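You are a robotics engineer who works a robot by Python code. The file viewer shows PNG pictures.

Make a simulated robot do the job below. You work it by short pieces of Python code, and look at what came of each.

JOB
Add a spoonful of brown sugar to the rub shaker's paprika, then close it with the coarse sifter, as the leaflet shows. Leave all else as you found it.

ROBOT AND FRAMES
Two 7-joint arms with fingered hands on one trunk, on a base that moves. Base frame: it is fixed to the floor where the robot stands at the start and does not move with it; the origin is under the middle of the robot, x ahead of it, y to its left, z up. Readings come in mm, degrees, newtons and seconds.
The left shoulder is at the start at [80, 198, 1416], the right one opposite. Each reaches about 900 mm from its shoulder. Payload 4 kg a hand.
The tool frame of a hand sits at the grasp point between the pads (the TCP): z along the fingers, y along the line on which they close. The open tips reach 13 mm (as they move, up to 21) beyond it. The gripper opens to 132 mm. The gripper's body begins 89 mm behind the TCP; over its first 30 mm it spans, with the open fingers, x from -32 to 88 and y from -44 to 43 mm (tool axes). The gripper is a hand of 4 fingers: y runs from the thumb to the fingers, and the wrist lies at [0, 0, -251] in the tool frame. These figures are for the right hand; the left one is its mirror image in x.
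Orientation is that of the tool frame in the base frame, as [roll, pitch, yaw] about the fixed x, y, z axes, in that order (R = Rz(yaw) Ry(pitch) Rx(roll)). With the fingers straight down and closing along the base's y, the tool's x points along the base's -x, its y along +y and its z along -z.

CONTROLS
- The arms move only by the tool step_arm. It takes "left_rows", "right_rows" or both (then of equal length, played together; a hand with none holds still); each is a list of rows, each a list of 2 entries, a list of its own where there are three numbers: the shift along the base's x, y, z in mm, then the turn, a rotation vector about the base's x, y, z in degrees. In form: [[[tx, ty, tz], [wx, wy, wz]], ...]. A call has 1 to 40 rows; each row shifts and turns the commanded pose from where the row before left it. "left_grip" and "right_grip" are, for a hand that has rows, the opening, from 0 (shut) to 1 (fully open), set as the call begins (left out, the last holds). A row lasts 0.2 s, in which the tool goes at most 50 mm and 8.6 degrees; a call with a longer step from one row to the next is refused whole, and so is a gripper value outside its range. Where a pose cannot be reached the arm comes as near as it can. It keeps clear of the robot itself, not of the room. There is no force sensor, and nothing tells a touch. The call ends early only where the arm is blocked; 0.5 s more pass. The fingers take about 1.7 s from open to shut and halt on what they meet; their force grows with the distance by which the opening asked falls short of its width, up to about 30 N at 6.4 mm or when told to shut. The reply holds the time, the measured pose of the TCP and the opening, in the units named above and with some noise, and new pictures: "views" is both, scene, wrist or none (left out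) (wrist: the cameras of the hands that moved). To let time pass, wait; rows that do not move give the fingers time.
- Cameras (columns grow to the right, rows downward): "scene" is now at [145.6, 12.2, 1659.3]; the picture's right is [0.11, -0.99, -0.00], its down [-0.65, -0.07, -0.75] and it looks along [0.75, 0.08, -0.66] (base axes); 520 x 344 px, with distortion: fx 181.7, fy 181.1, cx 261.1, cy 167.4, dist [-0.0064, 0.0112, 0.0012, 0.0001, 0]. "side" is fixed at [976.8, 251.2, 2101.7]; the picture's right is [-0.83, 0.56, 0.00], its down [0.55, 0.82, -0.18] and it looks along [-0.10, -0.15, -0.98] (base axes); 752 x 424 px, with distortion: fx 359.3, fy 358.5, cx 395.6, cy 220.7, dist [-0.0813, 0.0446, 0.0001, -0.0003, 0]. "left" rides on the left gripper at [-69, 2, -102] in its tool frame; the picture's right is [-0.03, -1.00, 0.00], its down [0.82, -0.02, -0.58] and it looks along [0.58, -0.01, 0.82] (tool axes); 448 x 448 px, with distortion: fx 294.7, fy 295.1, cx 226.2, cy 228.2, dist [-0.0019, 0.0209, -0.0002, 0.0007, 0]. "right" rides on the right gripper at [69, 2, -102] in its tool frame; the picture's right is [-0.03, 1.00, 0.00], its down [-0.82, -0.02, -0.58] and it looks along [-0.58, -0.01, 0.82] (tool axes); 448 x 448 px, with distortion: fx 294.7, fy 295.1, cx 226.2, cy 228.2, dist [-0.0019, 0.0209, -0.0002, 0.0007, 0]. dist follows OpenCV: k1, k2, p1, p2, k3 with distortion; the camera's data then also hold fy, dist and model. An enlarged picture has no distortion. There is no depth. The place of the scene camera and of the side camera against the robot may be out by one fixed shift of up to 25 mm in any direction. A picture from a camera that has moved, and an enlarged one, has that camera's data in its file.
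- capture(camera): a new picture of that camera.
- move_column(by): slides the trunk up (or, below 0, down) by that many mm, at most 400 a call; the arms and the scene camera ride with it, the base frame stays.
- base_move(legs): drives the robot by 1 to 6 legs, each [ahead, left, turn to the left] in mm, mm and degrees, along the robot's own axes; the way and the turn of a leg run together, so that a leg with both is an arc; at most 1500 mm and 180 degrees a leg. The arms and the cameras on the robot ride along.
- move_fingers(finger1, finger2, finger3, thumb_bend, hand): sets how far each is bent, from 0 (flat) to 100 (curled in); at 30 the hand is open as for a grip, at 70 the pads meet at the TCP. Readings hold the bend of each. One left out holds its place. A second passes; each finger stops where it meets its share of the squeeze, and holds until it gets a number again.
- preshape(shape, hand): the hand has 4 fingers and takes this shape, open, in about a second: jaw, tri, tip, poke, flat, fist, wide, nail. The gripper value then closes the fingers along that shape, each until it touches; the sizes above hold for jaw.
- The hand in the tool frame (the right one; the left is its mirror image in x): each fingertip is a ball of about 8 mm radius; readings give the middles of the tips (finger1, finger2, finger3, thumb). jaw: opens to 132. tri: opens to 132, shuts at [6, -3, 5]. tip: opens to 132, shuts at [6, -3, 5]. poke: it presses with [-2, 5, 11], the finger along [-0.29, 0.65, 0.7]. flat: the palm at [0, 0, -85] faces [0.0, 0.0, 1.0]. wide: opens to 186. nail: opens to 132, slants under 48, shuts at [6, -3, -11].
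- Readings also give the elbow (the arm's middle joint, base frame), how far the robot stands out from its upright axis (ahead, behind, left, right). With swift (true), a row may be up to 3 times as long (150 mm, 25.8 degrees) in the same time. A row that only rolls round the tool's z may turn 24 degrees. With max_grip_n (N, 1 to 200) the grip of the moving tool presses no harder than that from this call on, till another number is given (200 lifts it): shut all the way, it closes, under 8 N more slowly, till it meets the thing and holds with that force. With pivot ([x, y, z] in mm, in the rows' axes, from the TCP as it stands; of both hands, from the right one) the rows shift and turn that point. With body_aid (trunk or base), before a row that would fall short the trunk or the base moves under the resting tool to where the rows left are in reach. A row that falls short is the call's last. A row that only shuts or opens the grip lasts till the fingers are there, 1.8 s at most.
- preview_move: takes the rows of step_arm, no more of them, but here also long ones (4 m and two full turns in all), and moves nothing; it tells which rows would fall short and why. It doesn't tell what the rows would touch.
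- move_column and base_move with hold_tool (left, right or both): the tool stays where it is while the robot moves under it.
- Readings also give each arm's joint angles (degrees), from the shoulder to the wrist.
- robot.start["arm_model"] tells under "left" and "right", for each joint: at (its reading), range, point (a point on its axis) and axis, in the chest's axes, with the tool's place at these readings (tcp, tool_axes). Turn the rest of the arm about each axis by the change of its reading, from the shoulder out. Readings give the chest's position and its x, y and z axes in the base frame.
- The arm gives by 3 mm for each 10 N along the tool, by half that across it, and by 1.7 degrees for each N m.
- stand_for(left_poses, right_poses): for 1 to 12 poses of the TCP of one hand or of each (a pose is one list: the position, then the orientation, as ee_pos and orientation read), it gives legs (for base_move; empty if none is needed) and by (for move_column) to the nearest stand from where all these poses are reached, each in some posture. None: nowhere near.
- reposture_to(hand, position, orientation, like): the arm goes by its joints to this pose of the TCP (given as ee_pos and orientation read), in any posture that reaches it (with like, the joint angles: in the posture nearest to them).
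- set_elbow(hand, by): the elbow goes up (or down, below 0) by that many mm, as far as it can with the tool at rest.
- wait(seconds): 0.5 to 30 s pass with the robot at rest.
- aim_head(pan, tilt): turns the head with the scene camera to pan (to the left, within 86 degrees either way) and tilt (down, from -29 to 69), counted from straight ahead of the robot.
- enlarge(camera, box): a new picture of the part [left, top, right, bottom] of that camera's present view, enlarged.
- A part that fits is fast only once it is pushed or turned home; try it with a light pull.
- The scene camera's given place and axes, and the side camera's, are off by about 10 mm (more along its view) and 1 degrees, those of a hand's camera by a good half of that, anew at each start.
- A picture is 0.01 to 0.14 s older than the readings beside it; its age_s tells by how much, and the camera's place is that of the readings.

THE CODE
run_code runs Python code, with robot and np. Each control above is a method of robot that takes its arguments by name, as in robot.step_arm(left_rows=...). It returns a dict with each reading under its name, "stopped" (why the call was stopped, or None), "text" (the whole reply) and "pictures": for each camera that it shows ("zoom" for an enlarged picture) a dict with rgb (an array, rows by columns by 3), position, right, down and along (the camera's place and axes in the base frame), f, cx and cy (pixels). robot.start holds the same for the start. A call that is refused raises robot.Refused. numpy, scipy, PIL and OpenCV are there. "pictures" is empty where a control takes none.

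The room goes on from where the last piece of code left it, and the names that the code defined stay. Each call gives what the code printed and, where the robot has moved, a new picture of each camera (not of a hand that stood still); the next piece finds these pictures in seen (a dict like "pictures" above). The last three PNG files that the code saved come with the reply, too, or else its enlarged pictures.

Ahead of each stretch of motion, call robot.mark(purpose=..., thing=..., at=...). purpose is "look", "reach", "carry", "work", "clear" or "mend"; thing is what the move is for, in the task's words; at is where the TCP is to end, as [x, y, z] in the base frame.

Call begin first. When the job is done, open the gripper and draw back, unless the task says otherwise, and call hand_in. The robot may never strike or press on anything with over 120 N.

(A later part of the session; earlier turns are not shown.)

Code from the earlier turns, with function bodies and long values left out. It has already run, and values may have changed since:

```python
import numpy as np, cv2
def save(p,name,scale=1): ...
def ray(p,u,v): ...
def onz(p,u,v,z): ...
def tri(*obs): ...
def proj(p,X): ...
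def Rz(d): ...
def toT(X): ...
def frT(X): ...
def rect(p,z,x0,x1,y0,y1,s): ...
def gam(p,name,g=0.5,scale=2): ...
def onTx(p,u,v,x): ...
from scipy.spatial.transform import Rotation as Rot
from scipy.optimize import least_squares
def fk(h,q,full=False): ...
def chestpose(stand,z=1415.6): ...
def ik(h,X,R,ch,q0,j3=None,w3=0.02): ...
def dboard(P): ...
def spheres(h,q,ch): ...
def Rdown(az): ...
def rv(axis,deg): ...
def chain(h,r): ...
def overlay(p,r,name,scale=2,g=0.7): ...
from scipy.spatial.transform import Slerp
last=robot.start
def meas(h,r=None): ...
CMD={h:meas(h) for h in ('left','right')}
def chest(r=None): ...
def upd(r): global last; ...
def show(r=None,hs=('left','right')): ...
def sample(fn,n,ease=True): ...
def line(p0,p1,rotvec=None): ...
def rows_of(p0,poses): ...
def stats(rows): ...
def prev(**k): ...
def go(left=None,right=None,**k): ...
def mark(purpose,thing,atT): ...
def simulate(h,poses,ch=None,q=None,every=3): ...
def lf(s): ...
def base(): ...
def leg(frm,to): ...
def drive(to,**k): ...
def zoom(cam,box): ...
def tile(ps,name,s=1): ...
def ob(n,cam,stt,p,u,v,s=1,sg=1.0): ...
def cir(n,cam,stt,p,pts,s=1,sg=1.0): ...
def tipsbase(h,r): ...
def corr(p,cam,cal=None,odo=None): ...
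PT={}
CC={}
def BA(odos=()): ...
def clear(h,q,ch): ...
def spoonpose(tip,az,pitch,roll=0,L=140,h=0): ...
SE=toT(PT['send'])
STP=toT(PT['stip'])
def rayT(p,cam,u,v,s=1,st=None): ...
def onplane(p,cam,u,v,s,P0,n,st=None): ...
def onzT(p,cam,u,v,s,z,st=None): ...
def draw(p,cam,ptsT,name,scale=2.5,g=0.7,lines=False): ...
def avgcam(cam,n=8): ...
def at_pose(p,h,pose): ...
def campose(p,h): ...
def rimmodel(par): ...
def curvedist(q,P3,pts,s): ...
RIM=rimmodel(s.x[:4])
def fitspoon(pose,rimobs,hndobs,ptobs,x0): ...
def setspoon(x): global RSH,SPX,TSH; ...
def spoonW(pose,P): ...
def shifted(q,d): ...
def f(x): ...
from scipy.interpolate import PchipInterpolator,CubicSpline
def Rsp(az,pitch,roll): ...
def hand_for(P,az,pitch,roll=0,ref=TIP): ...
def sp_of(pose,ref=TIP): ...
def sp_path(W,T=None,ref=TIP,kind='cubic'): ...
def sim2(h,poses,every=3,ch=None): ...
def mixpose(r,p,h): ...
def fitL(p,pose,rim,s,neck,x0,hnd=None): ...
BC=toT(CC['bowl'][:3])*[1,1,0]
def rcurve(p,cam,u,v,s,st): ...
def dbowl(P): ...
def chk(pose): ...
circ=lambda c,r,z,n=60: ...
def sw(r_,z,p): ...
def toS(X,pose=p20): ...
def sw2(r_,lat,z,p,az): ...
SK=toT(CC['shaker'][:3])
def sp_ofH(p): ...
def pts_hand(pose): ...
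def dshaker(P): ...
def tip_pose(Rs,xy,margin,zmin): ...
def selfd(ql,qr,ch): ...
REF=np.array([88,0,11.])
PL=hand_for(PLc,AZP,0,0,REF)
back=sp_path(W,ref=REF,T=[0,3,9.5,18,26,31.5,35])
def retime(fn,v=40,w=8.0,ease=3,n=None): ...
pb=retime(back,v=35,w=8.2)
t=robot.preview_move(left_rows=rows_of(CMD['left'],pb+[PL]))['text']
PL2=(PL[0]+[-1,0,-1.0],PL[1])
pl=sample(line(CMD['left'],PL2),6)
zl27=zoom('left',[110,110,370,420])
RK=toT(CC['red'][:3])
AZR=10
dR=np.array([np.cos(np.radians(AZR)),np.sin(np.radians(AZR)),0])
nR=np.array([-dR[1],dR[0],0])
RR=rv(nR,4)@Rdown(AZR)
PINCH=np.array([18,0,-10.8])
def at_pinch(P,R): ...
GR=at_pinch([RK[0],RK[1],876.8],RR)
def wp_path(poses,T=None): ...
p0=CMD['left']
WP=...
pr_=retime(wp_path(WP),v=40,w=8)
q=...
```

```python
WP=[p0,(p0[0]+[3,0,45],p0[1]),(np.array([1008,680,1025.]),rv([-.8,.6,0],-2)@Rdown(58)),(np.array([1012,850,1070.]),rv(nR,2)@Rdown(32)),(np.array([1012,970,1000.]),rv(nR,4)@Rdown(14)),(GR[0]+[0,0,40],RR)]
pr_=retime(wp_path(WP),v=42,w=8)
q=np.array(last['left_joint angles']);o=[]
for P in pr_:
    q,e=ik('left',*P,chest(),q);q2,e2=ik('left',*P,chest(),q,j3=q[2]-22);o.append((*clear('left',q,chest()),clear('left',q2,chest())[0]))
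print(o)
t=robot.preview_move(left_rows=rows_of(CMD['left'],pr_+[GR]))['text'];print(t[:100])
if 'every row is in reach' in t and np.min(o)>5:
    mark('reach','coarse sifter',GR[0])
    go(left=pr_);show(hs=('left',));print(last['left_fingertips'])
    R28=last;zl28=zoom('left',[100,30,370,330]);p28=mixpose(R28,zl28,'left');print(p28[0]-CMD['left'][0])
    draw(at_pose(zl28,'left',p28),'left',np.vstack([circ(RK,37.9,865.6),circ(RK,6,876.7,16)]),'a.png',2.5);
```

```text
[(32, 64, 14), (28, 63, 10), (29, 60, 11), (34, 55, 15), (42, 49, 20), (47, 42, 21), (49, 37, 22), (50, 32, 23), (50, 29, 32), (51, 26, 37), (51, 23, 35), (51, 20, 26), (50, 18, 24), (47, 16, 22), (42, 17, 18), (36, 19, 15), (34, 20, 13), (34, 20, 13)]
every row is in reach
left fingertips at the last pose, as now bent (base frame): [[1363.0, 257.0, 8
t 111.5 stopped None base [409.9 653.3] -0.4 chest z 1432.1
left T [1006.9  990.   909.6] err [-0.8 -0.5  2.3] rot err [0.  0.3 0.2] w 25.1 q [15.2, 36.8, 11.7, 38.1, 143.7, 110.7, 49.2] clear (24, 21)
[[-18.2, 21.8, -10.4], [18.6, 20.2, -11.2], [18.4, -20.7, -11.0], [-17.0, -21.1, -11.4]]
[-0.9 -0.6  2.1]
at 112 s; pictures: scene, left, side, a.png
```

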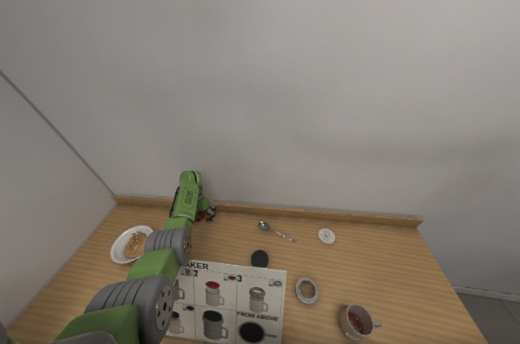

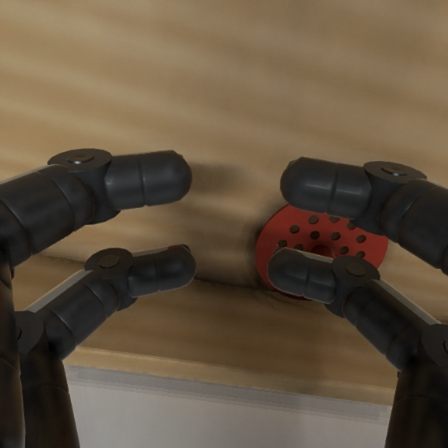

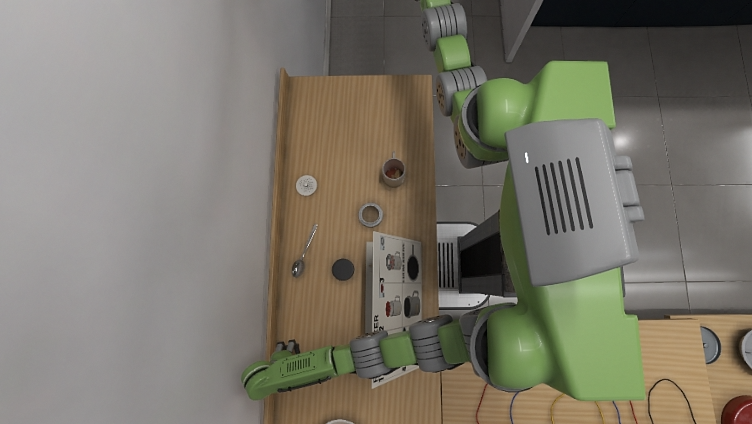

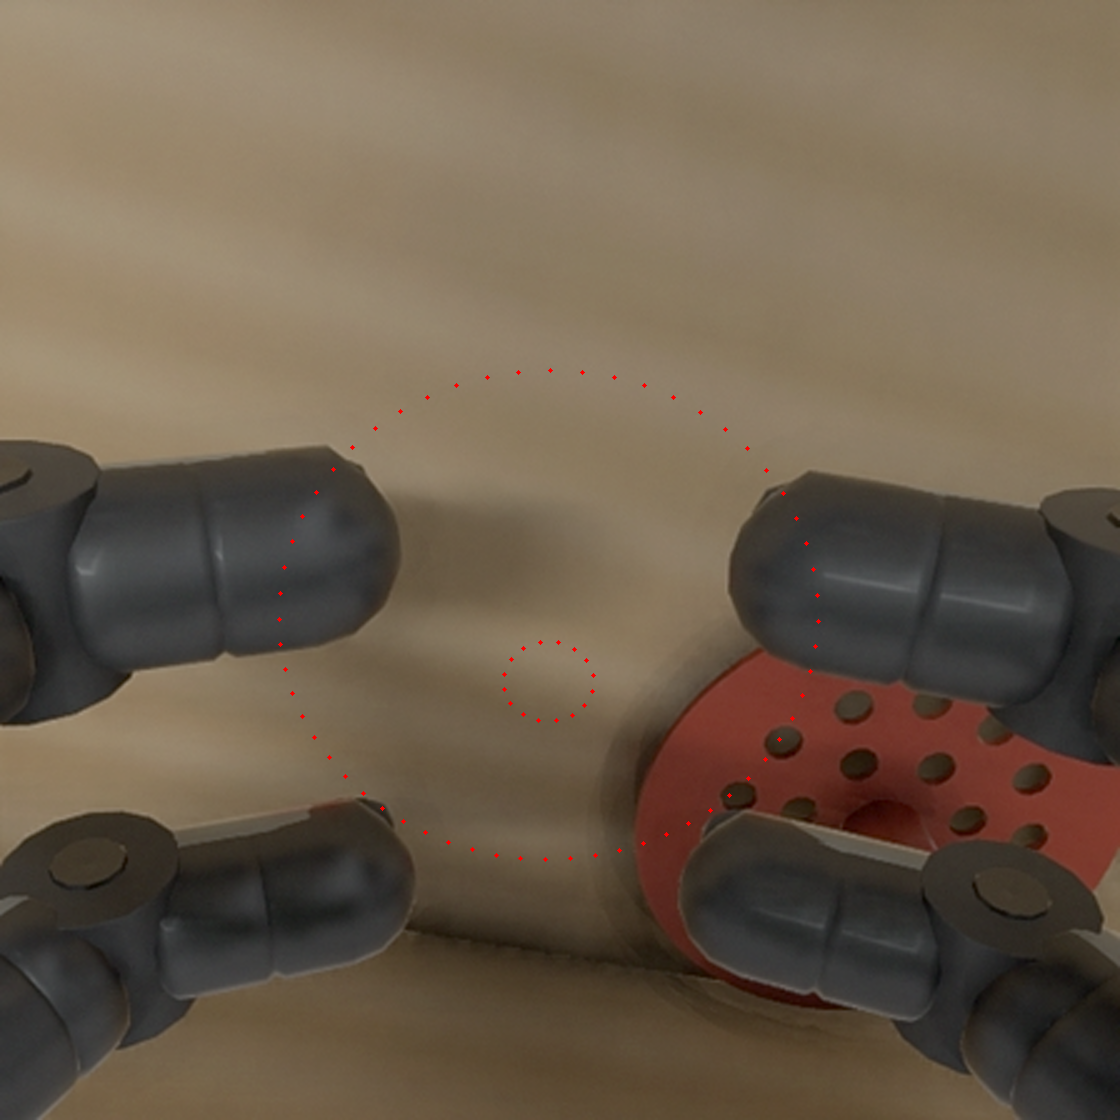

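```python
print(np.array([p[0] for p in pr_]))
zl28b=zoom('left',[235,175,405,325]);gam(zl28b,'a.png',0.7,2.5)
zs28=zoom('scene',[170,185,240,240]);gam(zs28,'b.png',0.7,2)
zd28=zoom('side',[240,325,345,424]);gam(zd28,'c.png',0.7,1.5)
```

```text
[[ 989.1  621.   871.6]
 [ 990.3  620.7  891.6]
 [ 993.   622.8  924.7]
 [ 997.8  633.2  962.9]
 [1003.3  652.9  997.2]
 [1008.1  680.6 1025.5]
 [1010.9  714.  1047.3]
 [1012.   751.  1062.2]
 [1012.1  790.2 1070.3]
 [1012.   830.1 1071.7]
 [1012.1  869.8 1066.7]
 [1012.5  907.9 1054.8]
 [1012.6  942.1 1034.3]
 [1012.1  967.9 1003.9]
 [1010.7  981.7  966.5]
 [1009.1  987.4  933.7]
 [1008.   989.8  913.9]
 [1007.7  990.5  907.3]]
at 112 s; pictures: a.png, b.png, c.png
```

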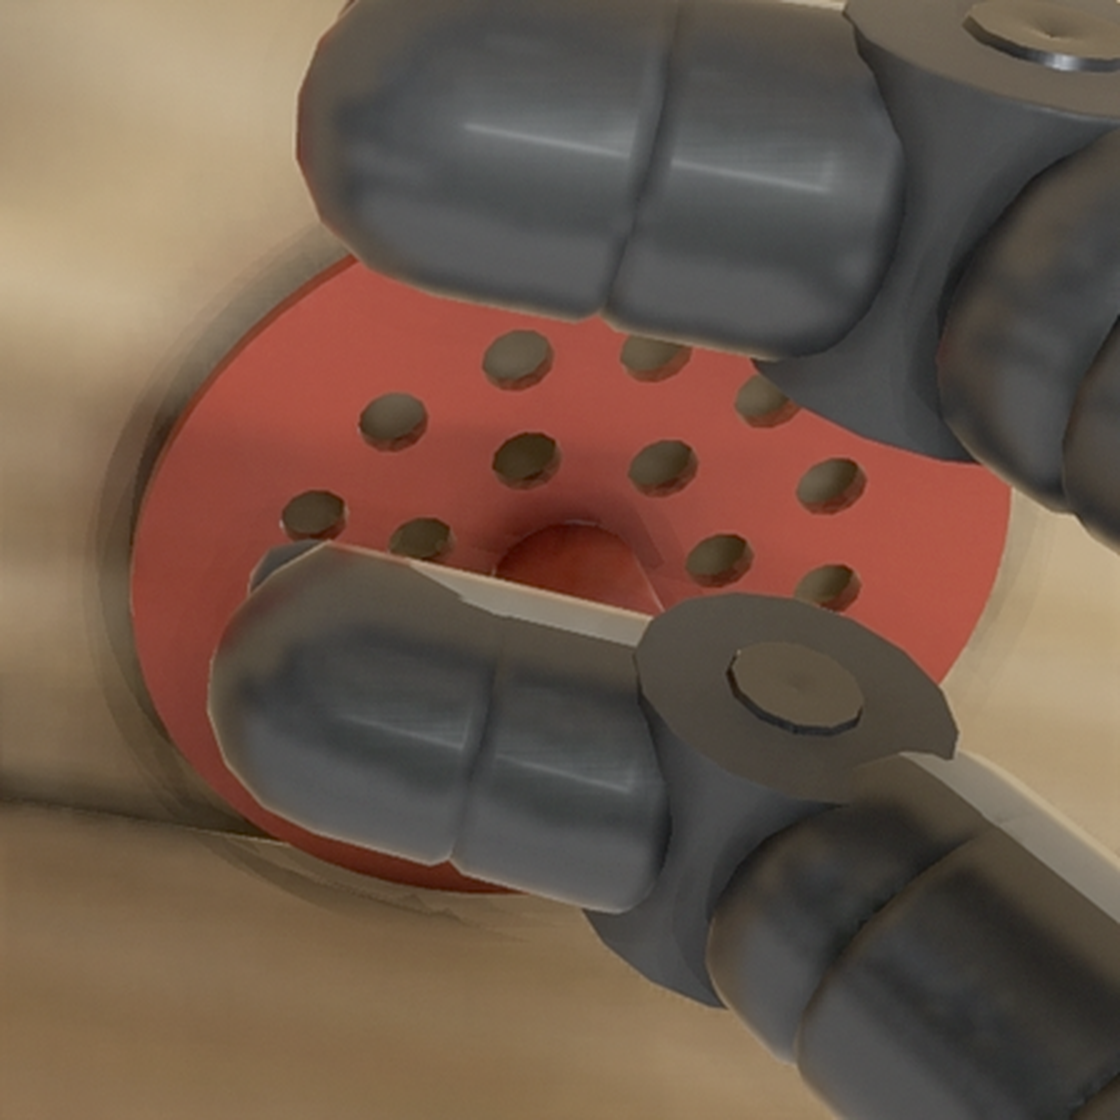

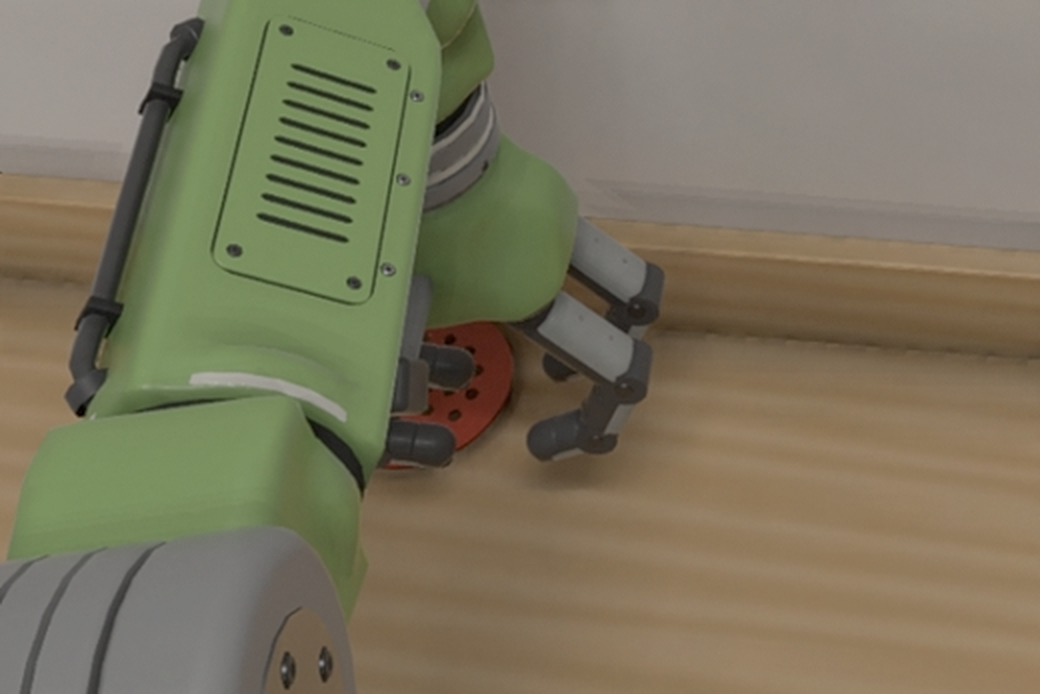

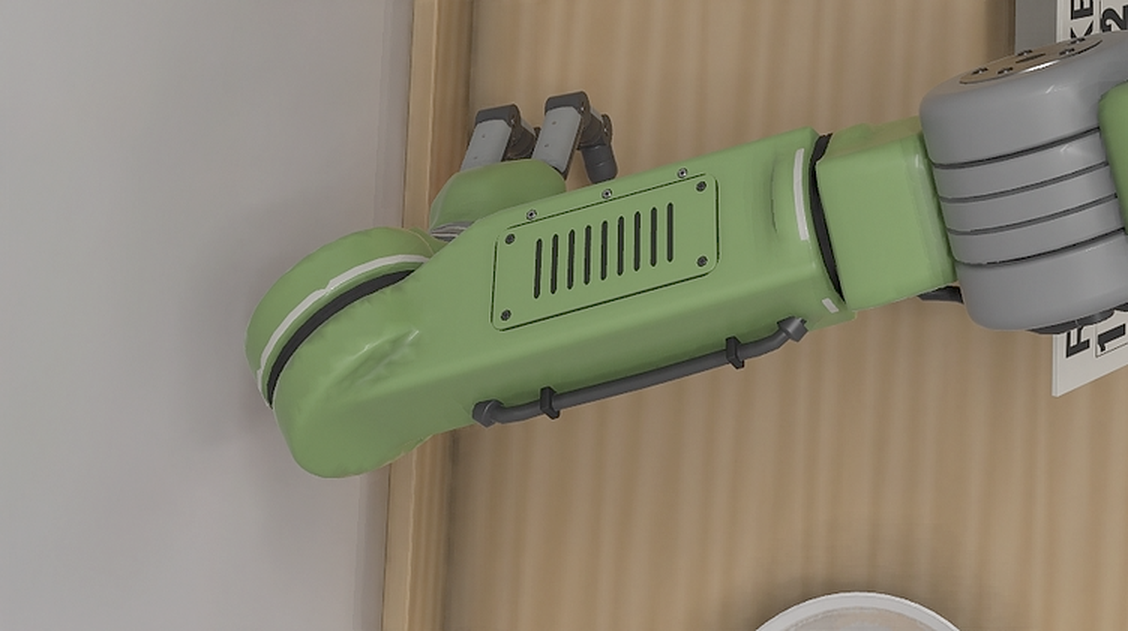

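```python
def fitcircle(obs,c0,r,zfix=None,tilt=False):
    def mk(x):
        R=Rot.from_rotvec(np.radians([x[3],x[4],0])).as_matrix() if tilt else np.eye(3)
        P=circ([0,0],r,0,120);P=np.vstack([P,P[:1]]);return x[:3]+P@R.T
    def f(x):
        E=[curvedist(q,mk(x),pts,s) for q,pts,s in obs]
        E.append([(x[2]-(zfix if zfix else c0[2]))*(3 if zfix else 0.05),x[3]*0.02,x[4]*0.02]);return np.concatenate(E)
    s=least_squares(f,np.r_[c0,0,0]);print(s.x,'res',s.fun[:-3]);return s.x
qlb=corr(at_pose(zl28b,'left',p28),'left');qs=corr(zs28,'scene')
oL=(qlb,[(132,590),(170,450),(260,330),(350,268),(1010,500),(985,610),(945,675),(170,730),(300,850),(480,893)],2.5)
oS=(qs,[(513,370),(500,410),(462,447),(400,466),(495,328)],2)
fitcircle([oL],[1040,1045,866],37.9,866.3);fitcircle([oS],[1040,1045,866],37.9,866.3);x=fitcircle([oL,oS],[1040,1045,866],37.9,None,True)
print('lip base',onzT(at_pose(zl28b,'left',p28),'left',10,800,2.5,861),onzT(at_pose(zl28b,'left',p28),'left',250,836,2.5,861))
zs28b=zoom('scene',[90,180,400,344])
draw(zs28b,'scene',np.vstack([circ(RK,37.9,865.6,20),circ(BC,83.8,914.9,30),circ(SK,38.1,SK[2],20),circ(toT(CC['white'][:3]),38,866,20),circ(toT(CC['captop'][:3]),37.6,875,20),circ(toT(CC['ringtop'][:3]),34.2,887,20),[toT(PT['btl']),toT(PT['btr']),SE,STP]]),'a.png',2.8,0.9);
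```

```text
[1046.4 1051.3  866.3    0.     0. ] res [-0.1  0.  -0.3  0.1 -0.  -0.2  0.   0.1 -0.1 -0. ]
[1046.4 1051.8  866.3    0.     0. ] res [-0.  -0.2 -0.1  0.5  0.4]
[1045.9 1051.1  867.    -0.4    0.4] res [-0.1 -0.  -0.3  0.   0.3 -0.1  0.1  0.1 -0.2 -0.2  0.3  0.  -0.1  0.4
  0.6]
lip base [1086.7 1010.7  861. ] [1086.2 1035.2  861. ]
at 112 s; pictures: a.png
```

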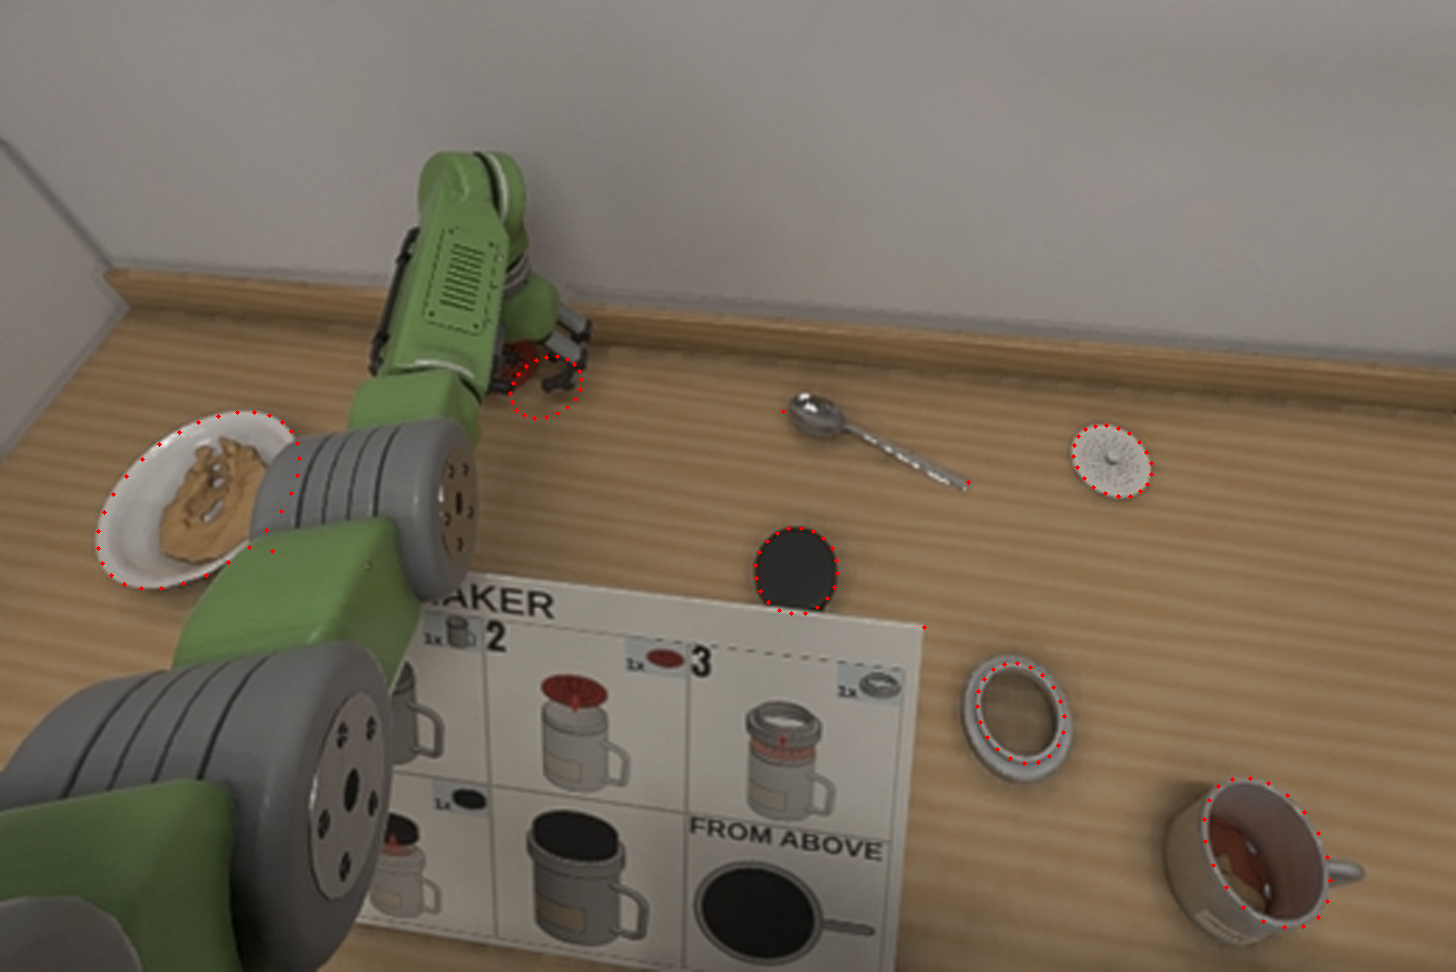

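```python
RK=np.array([1046.3,1051.3,866.3])
AZR=8;dR=np.array([np.cos(np.radians(AZR)),np.sin(np.radians(AZR)),0]);nR=np.array([-dR[1],dR[0],0])
RR=rv(nR,2)@Rdown(AZR);GR=at_pinch([RK[0],RK[1],876.8],RR)
for dx in (20,28,35):
    ch=(chest()[0]+[dx,0,0],chest()[1]);q,e=ik('left',*GR,ch,np.array(last['left_joint angles']));q2,_=ik('left',*GR,ch,q,j3=q[2]-20)
    print(dx,q,round(e,1),clear('left',q,ch),clear('left',q2,ch),np.linalg.norm(GR[0]-251*RR[:,2]-ch[0]-ch[1]@[78.6,197.8,0]))
    q,e=ik('left',*CMD['left'],ch,np.array(last['left_joint angles']));q2,_=ik('left',*CMD['left'],ch,q,j3=q[2]-10);print('   hold',clear('left',q,ch),clear('left',q2,ch))
```

```text
20 [ 21.   57.1  -1.    9.4 157.   79.7  54.6] 0.0 (88, 8) (93, 8) 645.0469138956805
   hold (21, 20) (8, 20)
28 [ 21.3  44.8   9.7  17.7 153.7  88.3  51. ] 0.0 (62, 8) (41, 8) 638.5430458747284
   hold (16, 20) (4, 20)
35 [ 21.6  39.9  13.5  21.5 152.4  91.7  49.4] 0.0 (51, 8) (28, 8) 632.8802882102034
   hold (12, 20) (0, 20)
at 112 s; pictures: none, as the robot has not moved
```

```python
mark('reach','coarse sifter',GR[0])
pl=sample(line(CMD['left'],(GR[0]+[-27,0,36],RR)),5)
go(left=pl);show(hs=('left',))
b=base();r=drive((b[0]+27,b[1],b[2]));show();print(chest()[0])
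R29=last;zl29=zoom('left',[140,130,330,320]);p29=mixpose(R29,zl29,'left');print(p29[0]-CMD['left'][0],p29[0]-GR[0])
draw(at_pose(zl29,'left',p29),'left',np.vstack([circ(RK,37.9,866.3),circ(RK,6,877.3,16)]),'a.png',2.5);
```

```text
t 113.0 stopped None base [409.9 653.3] -0.4 chest z 1432.1
left T [1002.5 1048.2  905.6] err [ 1.4 -0.5  3. ] rot err [0.  0.5 0.3] w 25.1 q [21.2, 39.9, 9.1, 35.6, 146.3, 105.2, 44.0] clear (28, 33)
leg [27.   0.2  0. ]
t 114.5 stopped None base [435.3 653.2] -0.1 chest z 1433.4
left T [1032.7 1048.5  904.3] err [0. 0. 0.] rot err [0. 0. 0.] w 25.1 q [21.1, 40.2, 8.9, 35.4, 146.3, 105.1, 44.1] clear (40, 3)
right T [ 671.8 -215.5 1157.7] err [0. 0. 0.] rot err [0. 0. 0.] w 131.9 q [77.5, 63.1, 16.4, 25.1, 145.1, 110.4, -63.2] clear (338, 386)
[ 441.9  649.6 1433.4]
[-0.6  0.2 -0.6] [ 4.  -0.  37.1]
at 114 s; pictures: scene, right, left, side, a.png
```

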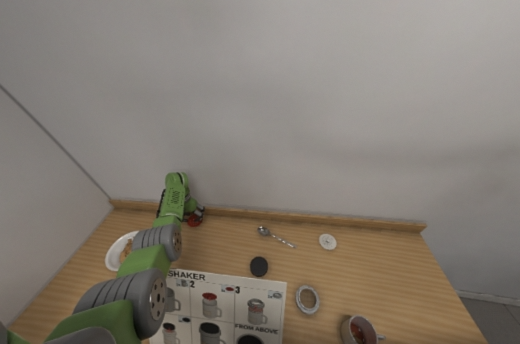

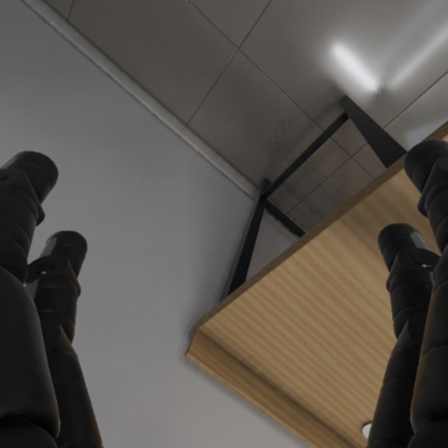

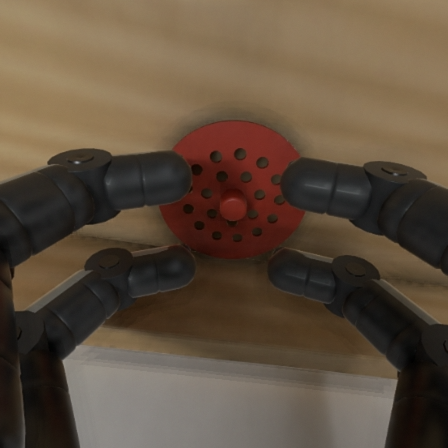

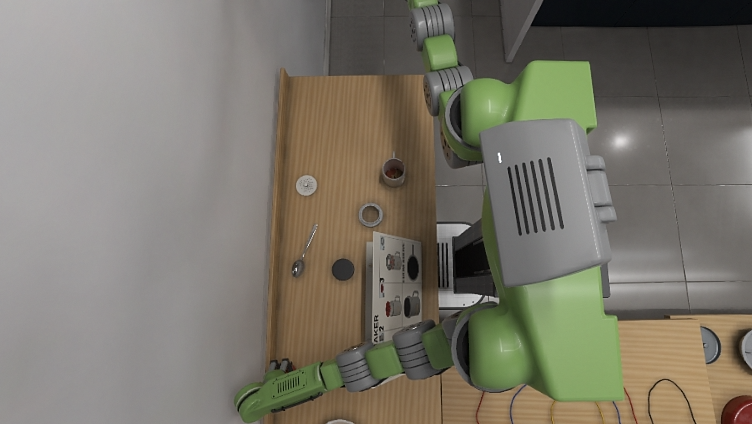

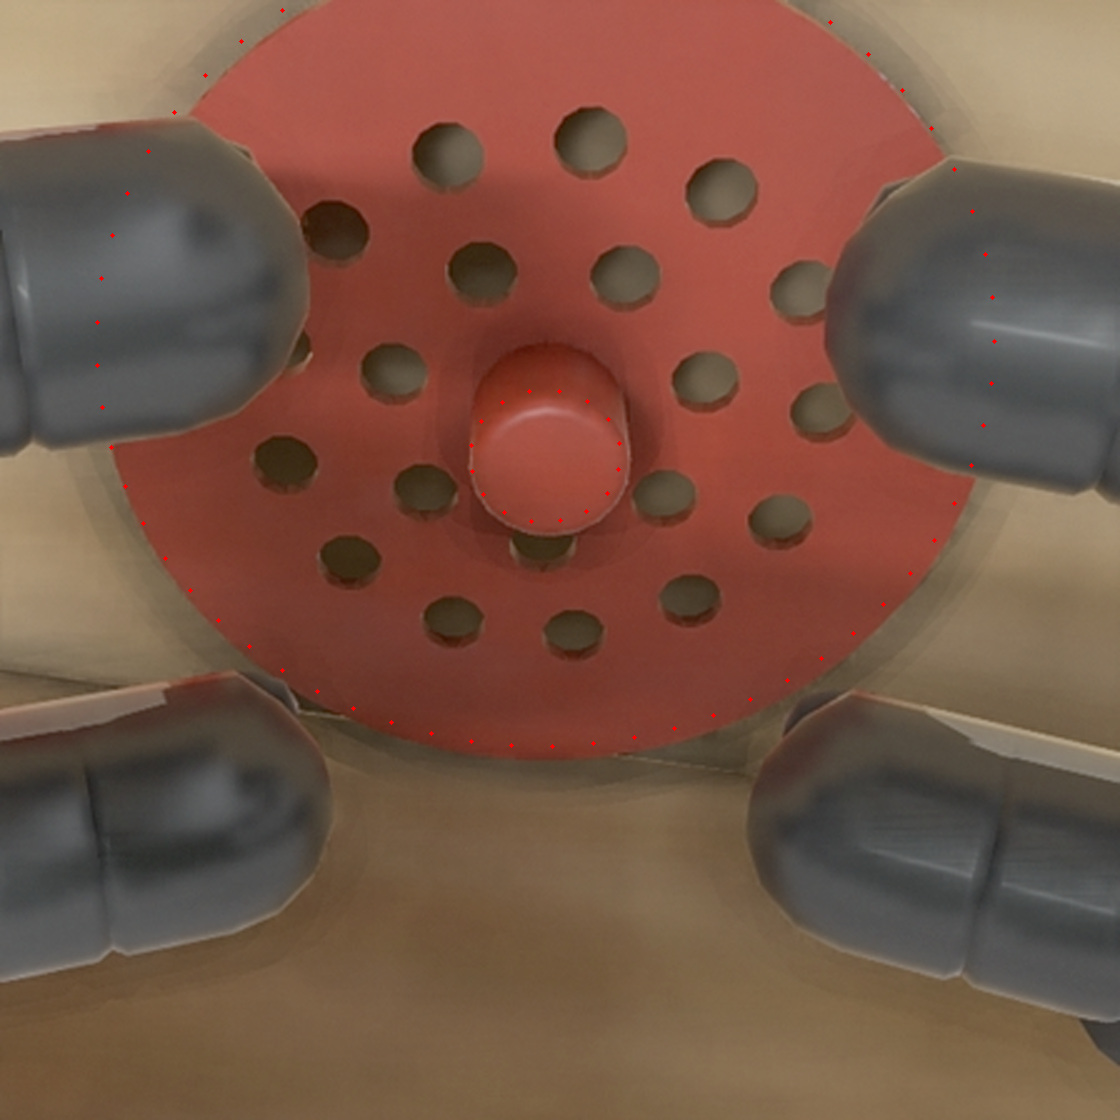

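```python
q29=corr(at_pose(zl29,'left',p29),'left')
x=fitcircle([(q29,[(190,118),(300,3),(790,3),(940,155),(975,480),(900,610),(760,712),(550,759),(350,718),(190,600),(112,455)],2.5)],RK,37.9,None)
kn=onzT(at_pose(zl29,'left',p29),'left',550,468,2.5,x[2]+11);print(kn)
RK=x[:3].copy()
GR=at_pinch([RK[0],RK[1],RK[2]+10.3],RR)
CMD['left']=(p29[0],CMD['left'][1])
pl=sample(line(CMD['left'],GR),6)
go(left=pl+[GR]);show(hs=('left',));print(last['left_fingertips'])
R30=last;zl30=zoom('left',[140,150,330,340]);p30=mixpose(R30,zl30,'left');print(p30[0]-CMD['left'][0])
TP=p30[0]+np.array(last['left_fingertips'])@p30[1].T;print(TP)
draw(at_pose(zl30,'left',p30),'left',np.vstack([circ(RK,37.9,RK[2]),circ(RK,6.5,RK[2]+11,16),TP]),'a.png',2.5);
```

```text
[1046.8 1051.7  867.6    0.     0. ] res [ 0.6 -0.7 -0.1  0.5  0.1 -0.3 -0.2 -0.   0.   0.1  0. ]
[1046.5 1051.7  878.6]
t 117.0 stopped None base [435.2 653.1] -0.1 chest z 1431.8
left T [1026.2 1048.7  870.3] err [-2.4 -0.4  2.5] rot err [0.2 0.2 0.2] w 25.1 q [21.3, 45.1, 1.6, 30.3, 151.1, 94.4, 48.7] clear (43, 9)
[[-18.2, 21.8, -10.4], [18.6, 20.2, -11.2], [18.4, -20.7, -11.0], [-17.0, -21.1, -11.4]]
[-2.5 -0.1  2. ]
[[1011.6 1024.9  880.8]
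 [1047.8 1031.8  880.2]
 [1041.7 1072.2  880.1]
 [1006.7 1067.6  881.8]]
at 117 s; pictures: scene, left, side, a.png
```

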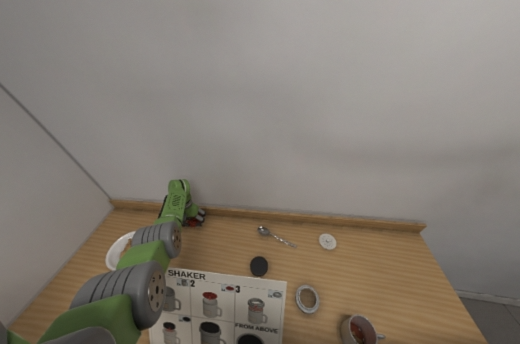

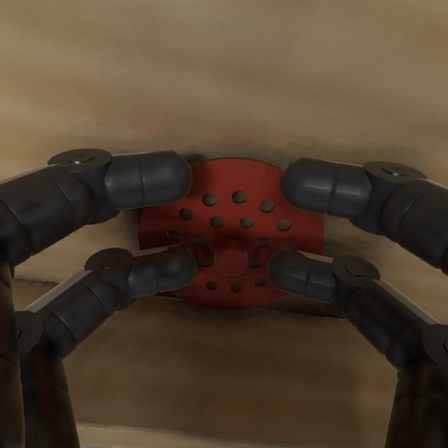

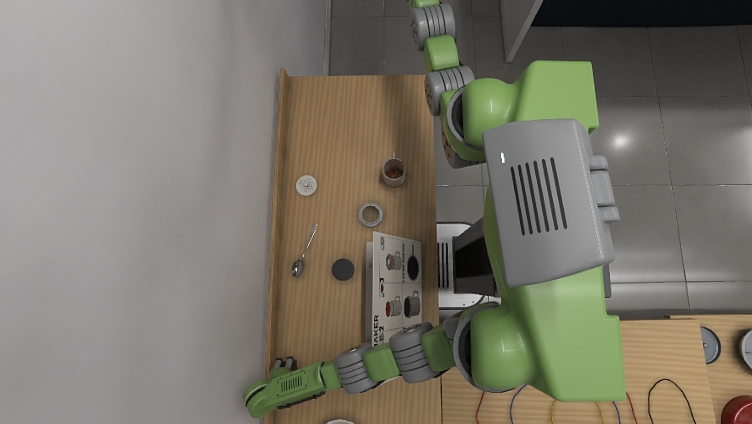

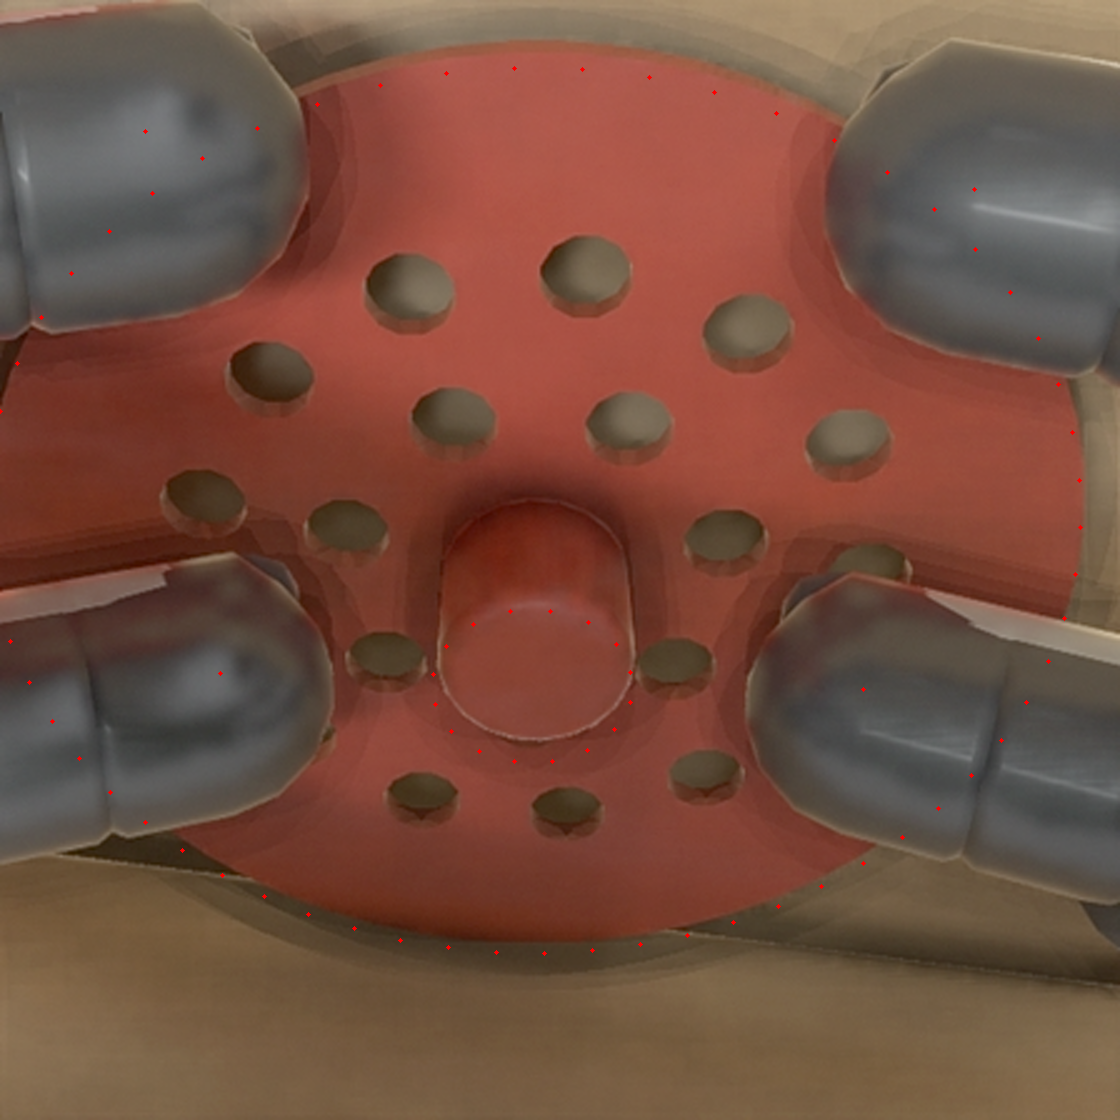

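```python
q30=corr(at_pose(zl30,'left',p30),'left')
x=fitcircle([(q30,[(310,98),(420,58),(550,46),(700,70),(825,122),(1072,380),(1086,480),(1068,610),(875,848),(720,918),(540,942),(360,918),(190,840),(20,345)],2.5)],RK,37.9,None)
print('disc centre in tool',p30[1].T@(x[:3]-p30[0]))
kn=onzT(at_pose(zl30,'left',p30),'left',536,668,2.5,x[2]+11);print('knob top in tool',p30[1].T@(kn-p30[0]))
for u,v in [(222,692),(860,712)]:
    print('ball',p30[1].T@(onplane(at_pose(zl30,'left',p30),'left',u,v,2.5,p30[0]+p30[1]@[18,0,0],p30[1][:,0])-p30[0]))
```

```text
[1045.8 1051.9  867.4    0.     0. ] res [ 0.4 -0.2 -0.3  0.   0.4 -0.2  0.   0.  -0.  -0.1  0.   0.   0.1 -0.2]
disc centre in tool [20.   0.   1.6]
knob top in tool [19.   0.1 -9.3]
ball [ 18.   19.7 -13.6]
ball [ 18.  -20.1 -13.6]
at 117 s; pictures: none, as the robot has not moved
```

```python
GR=(CMD['left'][0]+[-0.6,0,-3.3],RR)
go(left=[(CMD['left'][0]+[-0.3,0,-2],RR),GR,GR]);show(hs=('left',))
go(left=[GR]*4,left_grip=0.0,max_grip_n=6);show(hs=('left',));print(last['left_fingertips'])
R31=last;zl31=zoom('left',[140,150,330,340]);gam(zl31,'a.png',0.6,2.5)
```

```text
t 117.6 stopped None base [435.2 653.1] -0.1 chest z 1431.8
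left T [1026.  1048.8  863.9] err [-2.  -0.3 -0.6] rot err [0.1 0.2 0.3] w 25.1 q [21.4, 45.4, 0.9, 29.8, 151.5, 93.4, 49.0] clear (42, 11)
t 119.8 stopped None base [435.2 653.1] -0.1 chest z 1431.8
left T [1026.1 1048.8  864.1] err [-1.9 -0.4 -0.4] rot err [0.1 0.2 0.3] w 3.1 q [21.4, 45.4, 0.9, 29.9, 151.5, 93.4, 49.0] clear (42, 11)
[[-17.2, 3.9, -10.6], [17.4, 11.9, -11.0], [17.9, -11.7, -10.7], [-18.5, -8.1, -12.3]]
at 120 s; pictures: scene, left, side, a.png
```

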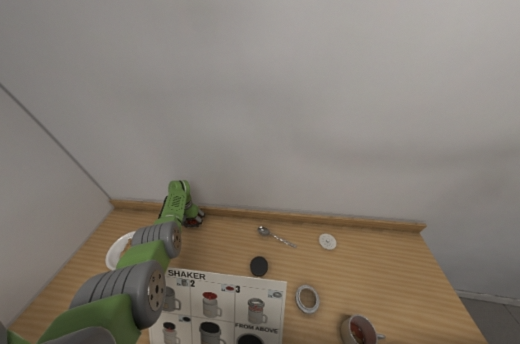

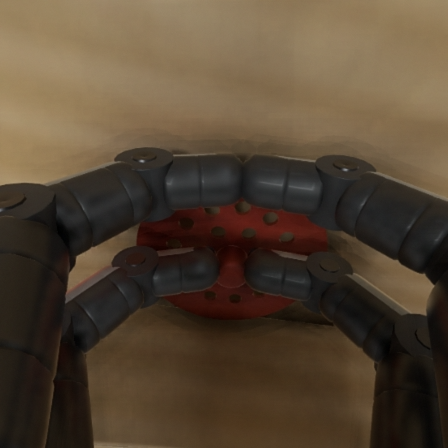

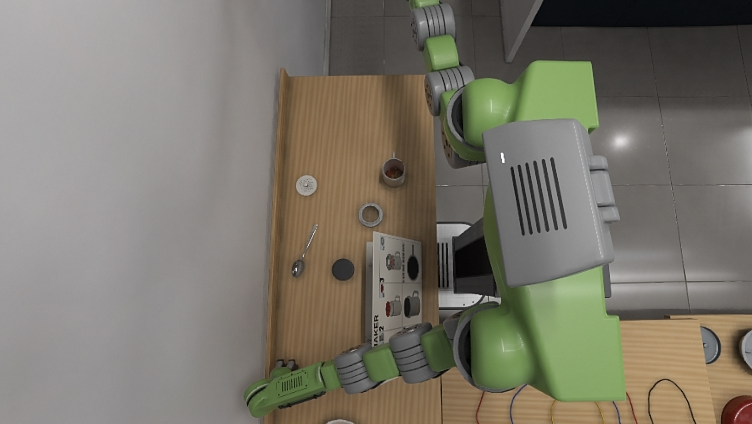

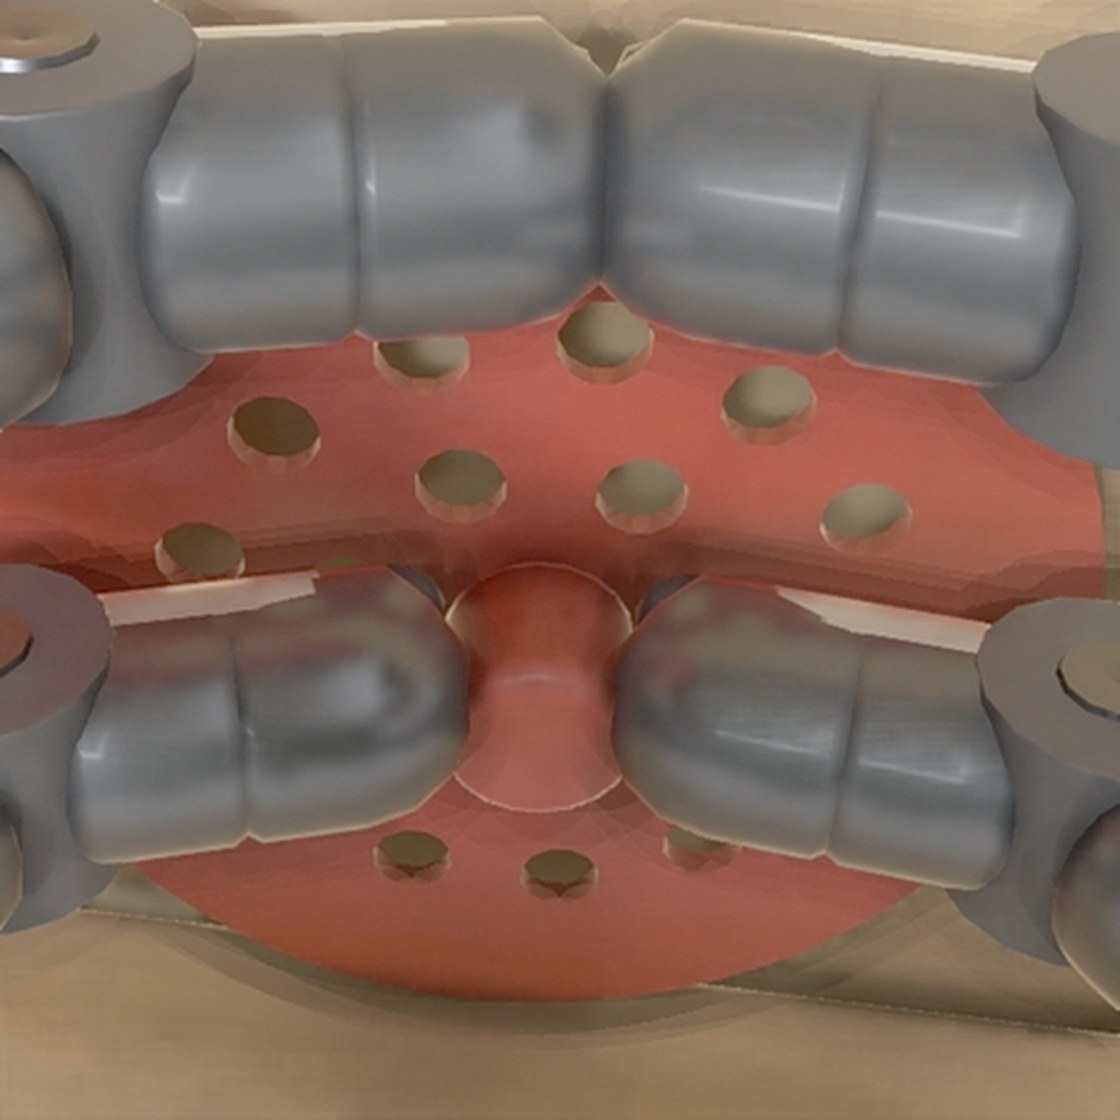

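```python
mark('carry','coarse sifter',[SK[0],SK[1]+18,SK[2]+2])
pl=[(GR[0]+[-z*0.15,0,z],RR) for z in (3,8,15,23,30,34)]
go(left=pl);show(hs=('left',));print(last['left_fingertips'])
R32=last;zl32=zoom('left',[120,150,350,340]);gam(zl32,'a.png',0.6,2.5)
```

```text
t 121.3 stopped None base [435.2 653.1] -0.1 chest z 1431.9
left T [1021.1 1048.1  900. ] err [-1.8 -1.1  1.5] rot err [0.2 0.1 0.2] w 3.0 q [21.5, 36.5, 10.6, 38.6, 145.9, 106.0, 43.2] clear (25, 16)
[[-17.2, 3.9, -10.6], [17.4, 11.9, -11.0], [17.9, -11.7, -10.7], [-19.3, -7.7, -11.2]]
at 121 s; pictures: scene, left, side, a.png
```

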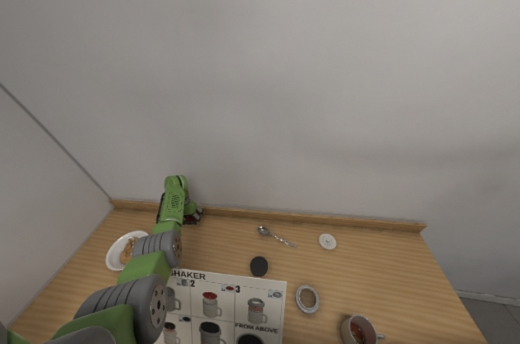

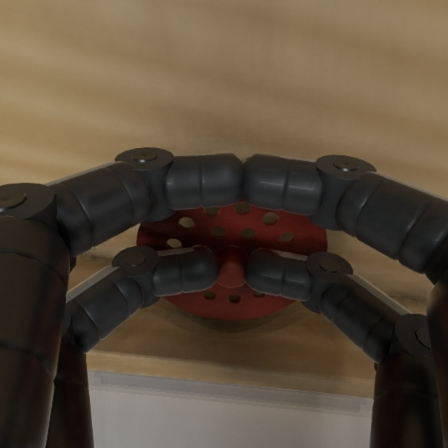

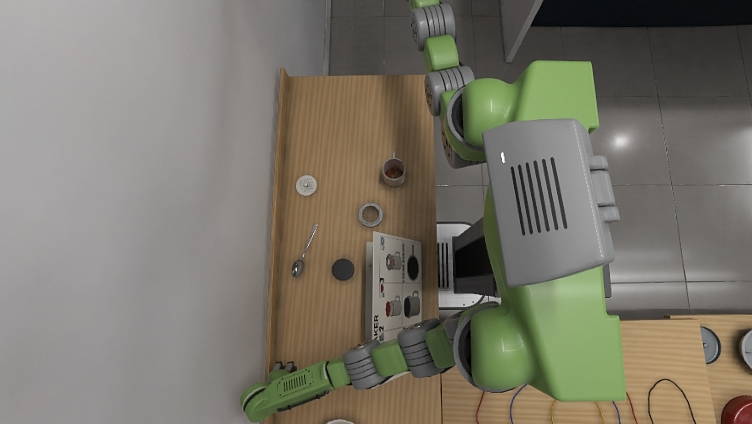

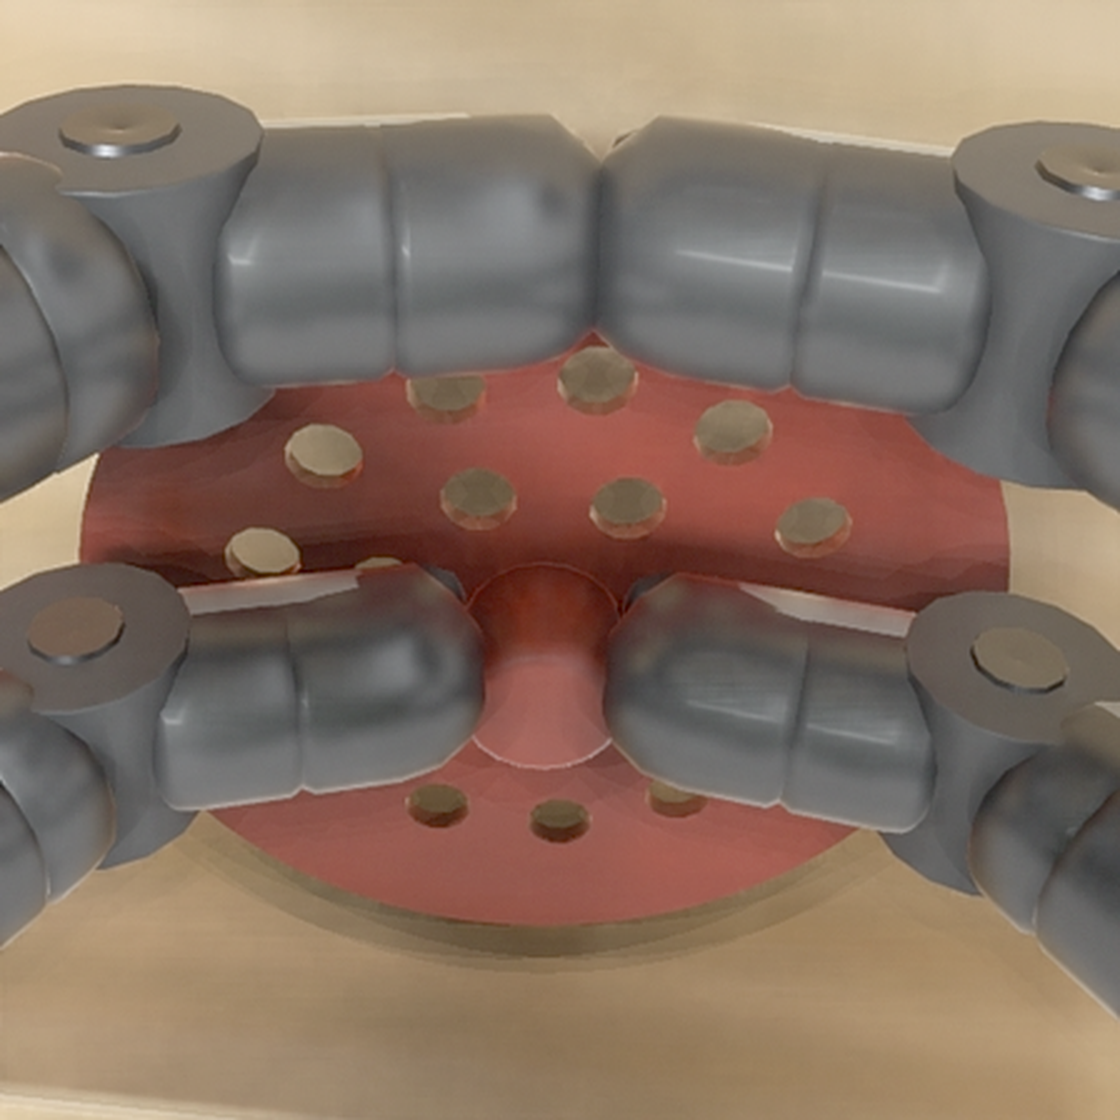

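```python
p32=mixpose(R32,zl32,'left');q32=corr(at_pose(zl32,'left',p32),'left')
x=fitcircle([(q32,[(97,455),(82,520),(80,560),(1003,490),(1010,550),(1007,590),(205,815),(330,890),(540,927),(720,900),(860,828)],2.5)],p32[0]+p32[1]@[21,0,-1],37.9,None)
DT=p32[1].T@(x[:3]-p32[0]);print('disc top centre in tool',DT)
def Rt(az,t): return rv([-np.sin(np.radians(az)),np.cos(np.radians(az)),0],t)@Rdown(az)
def at_pt(P,R,ref): return np.array(P,float)-R@ref,R
RS_=Rt(-70,2)
HV=at_pt(np.r_[SK[:2],SK[2]+28],RS_,DT)
p0=CMD['left']
WP=[p0,(p0[0]+[-4,-2,60],RR),(np.array([1012,985,1075.]),Rt(2,1)),(np.array([1010,800,1120.]),Rt(-15,0)),(np.array([965,580,1105.]),Rt(-35,0)),(np.array([830,420,1060.]),Rt(-55,1)),(np.array([710,388,1015.]),Rt(-67,2)),HV]
pr_=retime(wp_path(WP),v=38,w=8,ease=4);print(stats(rows_of(CMD['left'],pr_)))
q=np.array(last['left_joint angles']);o=[]
for P in pr_:
    q,e=ik('left',*P,chest(),q);q2,e2=ik('left',*P,chest(),q,j3=q[2]-22);o.append((*clear('left',q,chest()),clear('left',q2,chest())[0],round(e)))
print(o,q,selfd(q,np.array(last['right_joint angles']),chest()))
t=robot.preview_move(left_rows=rows_of(CMD['left'],pr_))['text'];print(t[:200])
```

```text
[1042.2 1051.4  901.6    0.     0. ] res [-0.1  0.1  0.1 -0.1 -0.   0.1 -0.1 -0.2  0.1  0.   0.1]
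disc top centre in tool [21.7 -0.2 -3.3]
(31, np.float64(37.4), np.float64(3.5))
[(41, 14, 17, 0), (39, 15, 15, 0), (38, 16, 13, 0), (39, 19, 13, 0), (40, 22, 15, 0), (43, 25, 17, 0), (46, 28, 32, 0), (53, 30, 53, 0), (67, 31, 67, 0), (74, 31, 74, 0), (78, 32, 78, 0), (78, 34, 78, 0), (78, 36, 78, 0), (77, 40, 77, 0), (75, 45, 75, 0), (73, 52, 73, 0), (70, 61, 70, 0), (66, 73, 66, 0), (62, 88, 61, 0), (64, 105, 57, 0), (66, 125, 53, 0), (68, 148, 50, 0), (65, 174, 46, 0), (63, 204, 45, 0), (64, 236, 48, 0), (68, 269, 54, 0), (73, 303, 62, 0), (79, 332, 70, 0), (84, 352, 76, 0), (87, 363, 79, 0), (88, 367, 80, 0)] [-71.1  11.3  42.9  50.9 128.7 136.3  39.9] (69, 86)
every row is in reach
left fingertips at the last pose, as now bent (base frame): [[775.0, -28.0, 1004.0], [759.0, -61.0, 1003.0], [783.0, -67.0, 1003.0], [787.0, -30.0, 1004.0]]
at 121 s; pictures: scene, side
```

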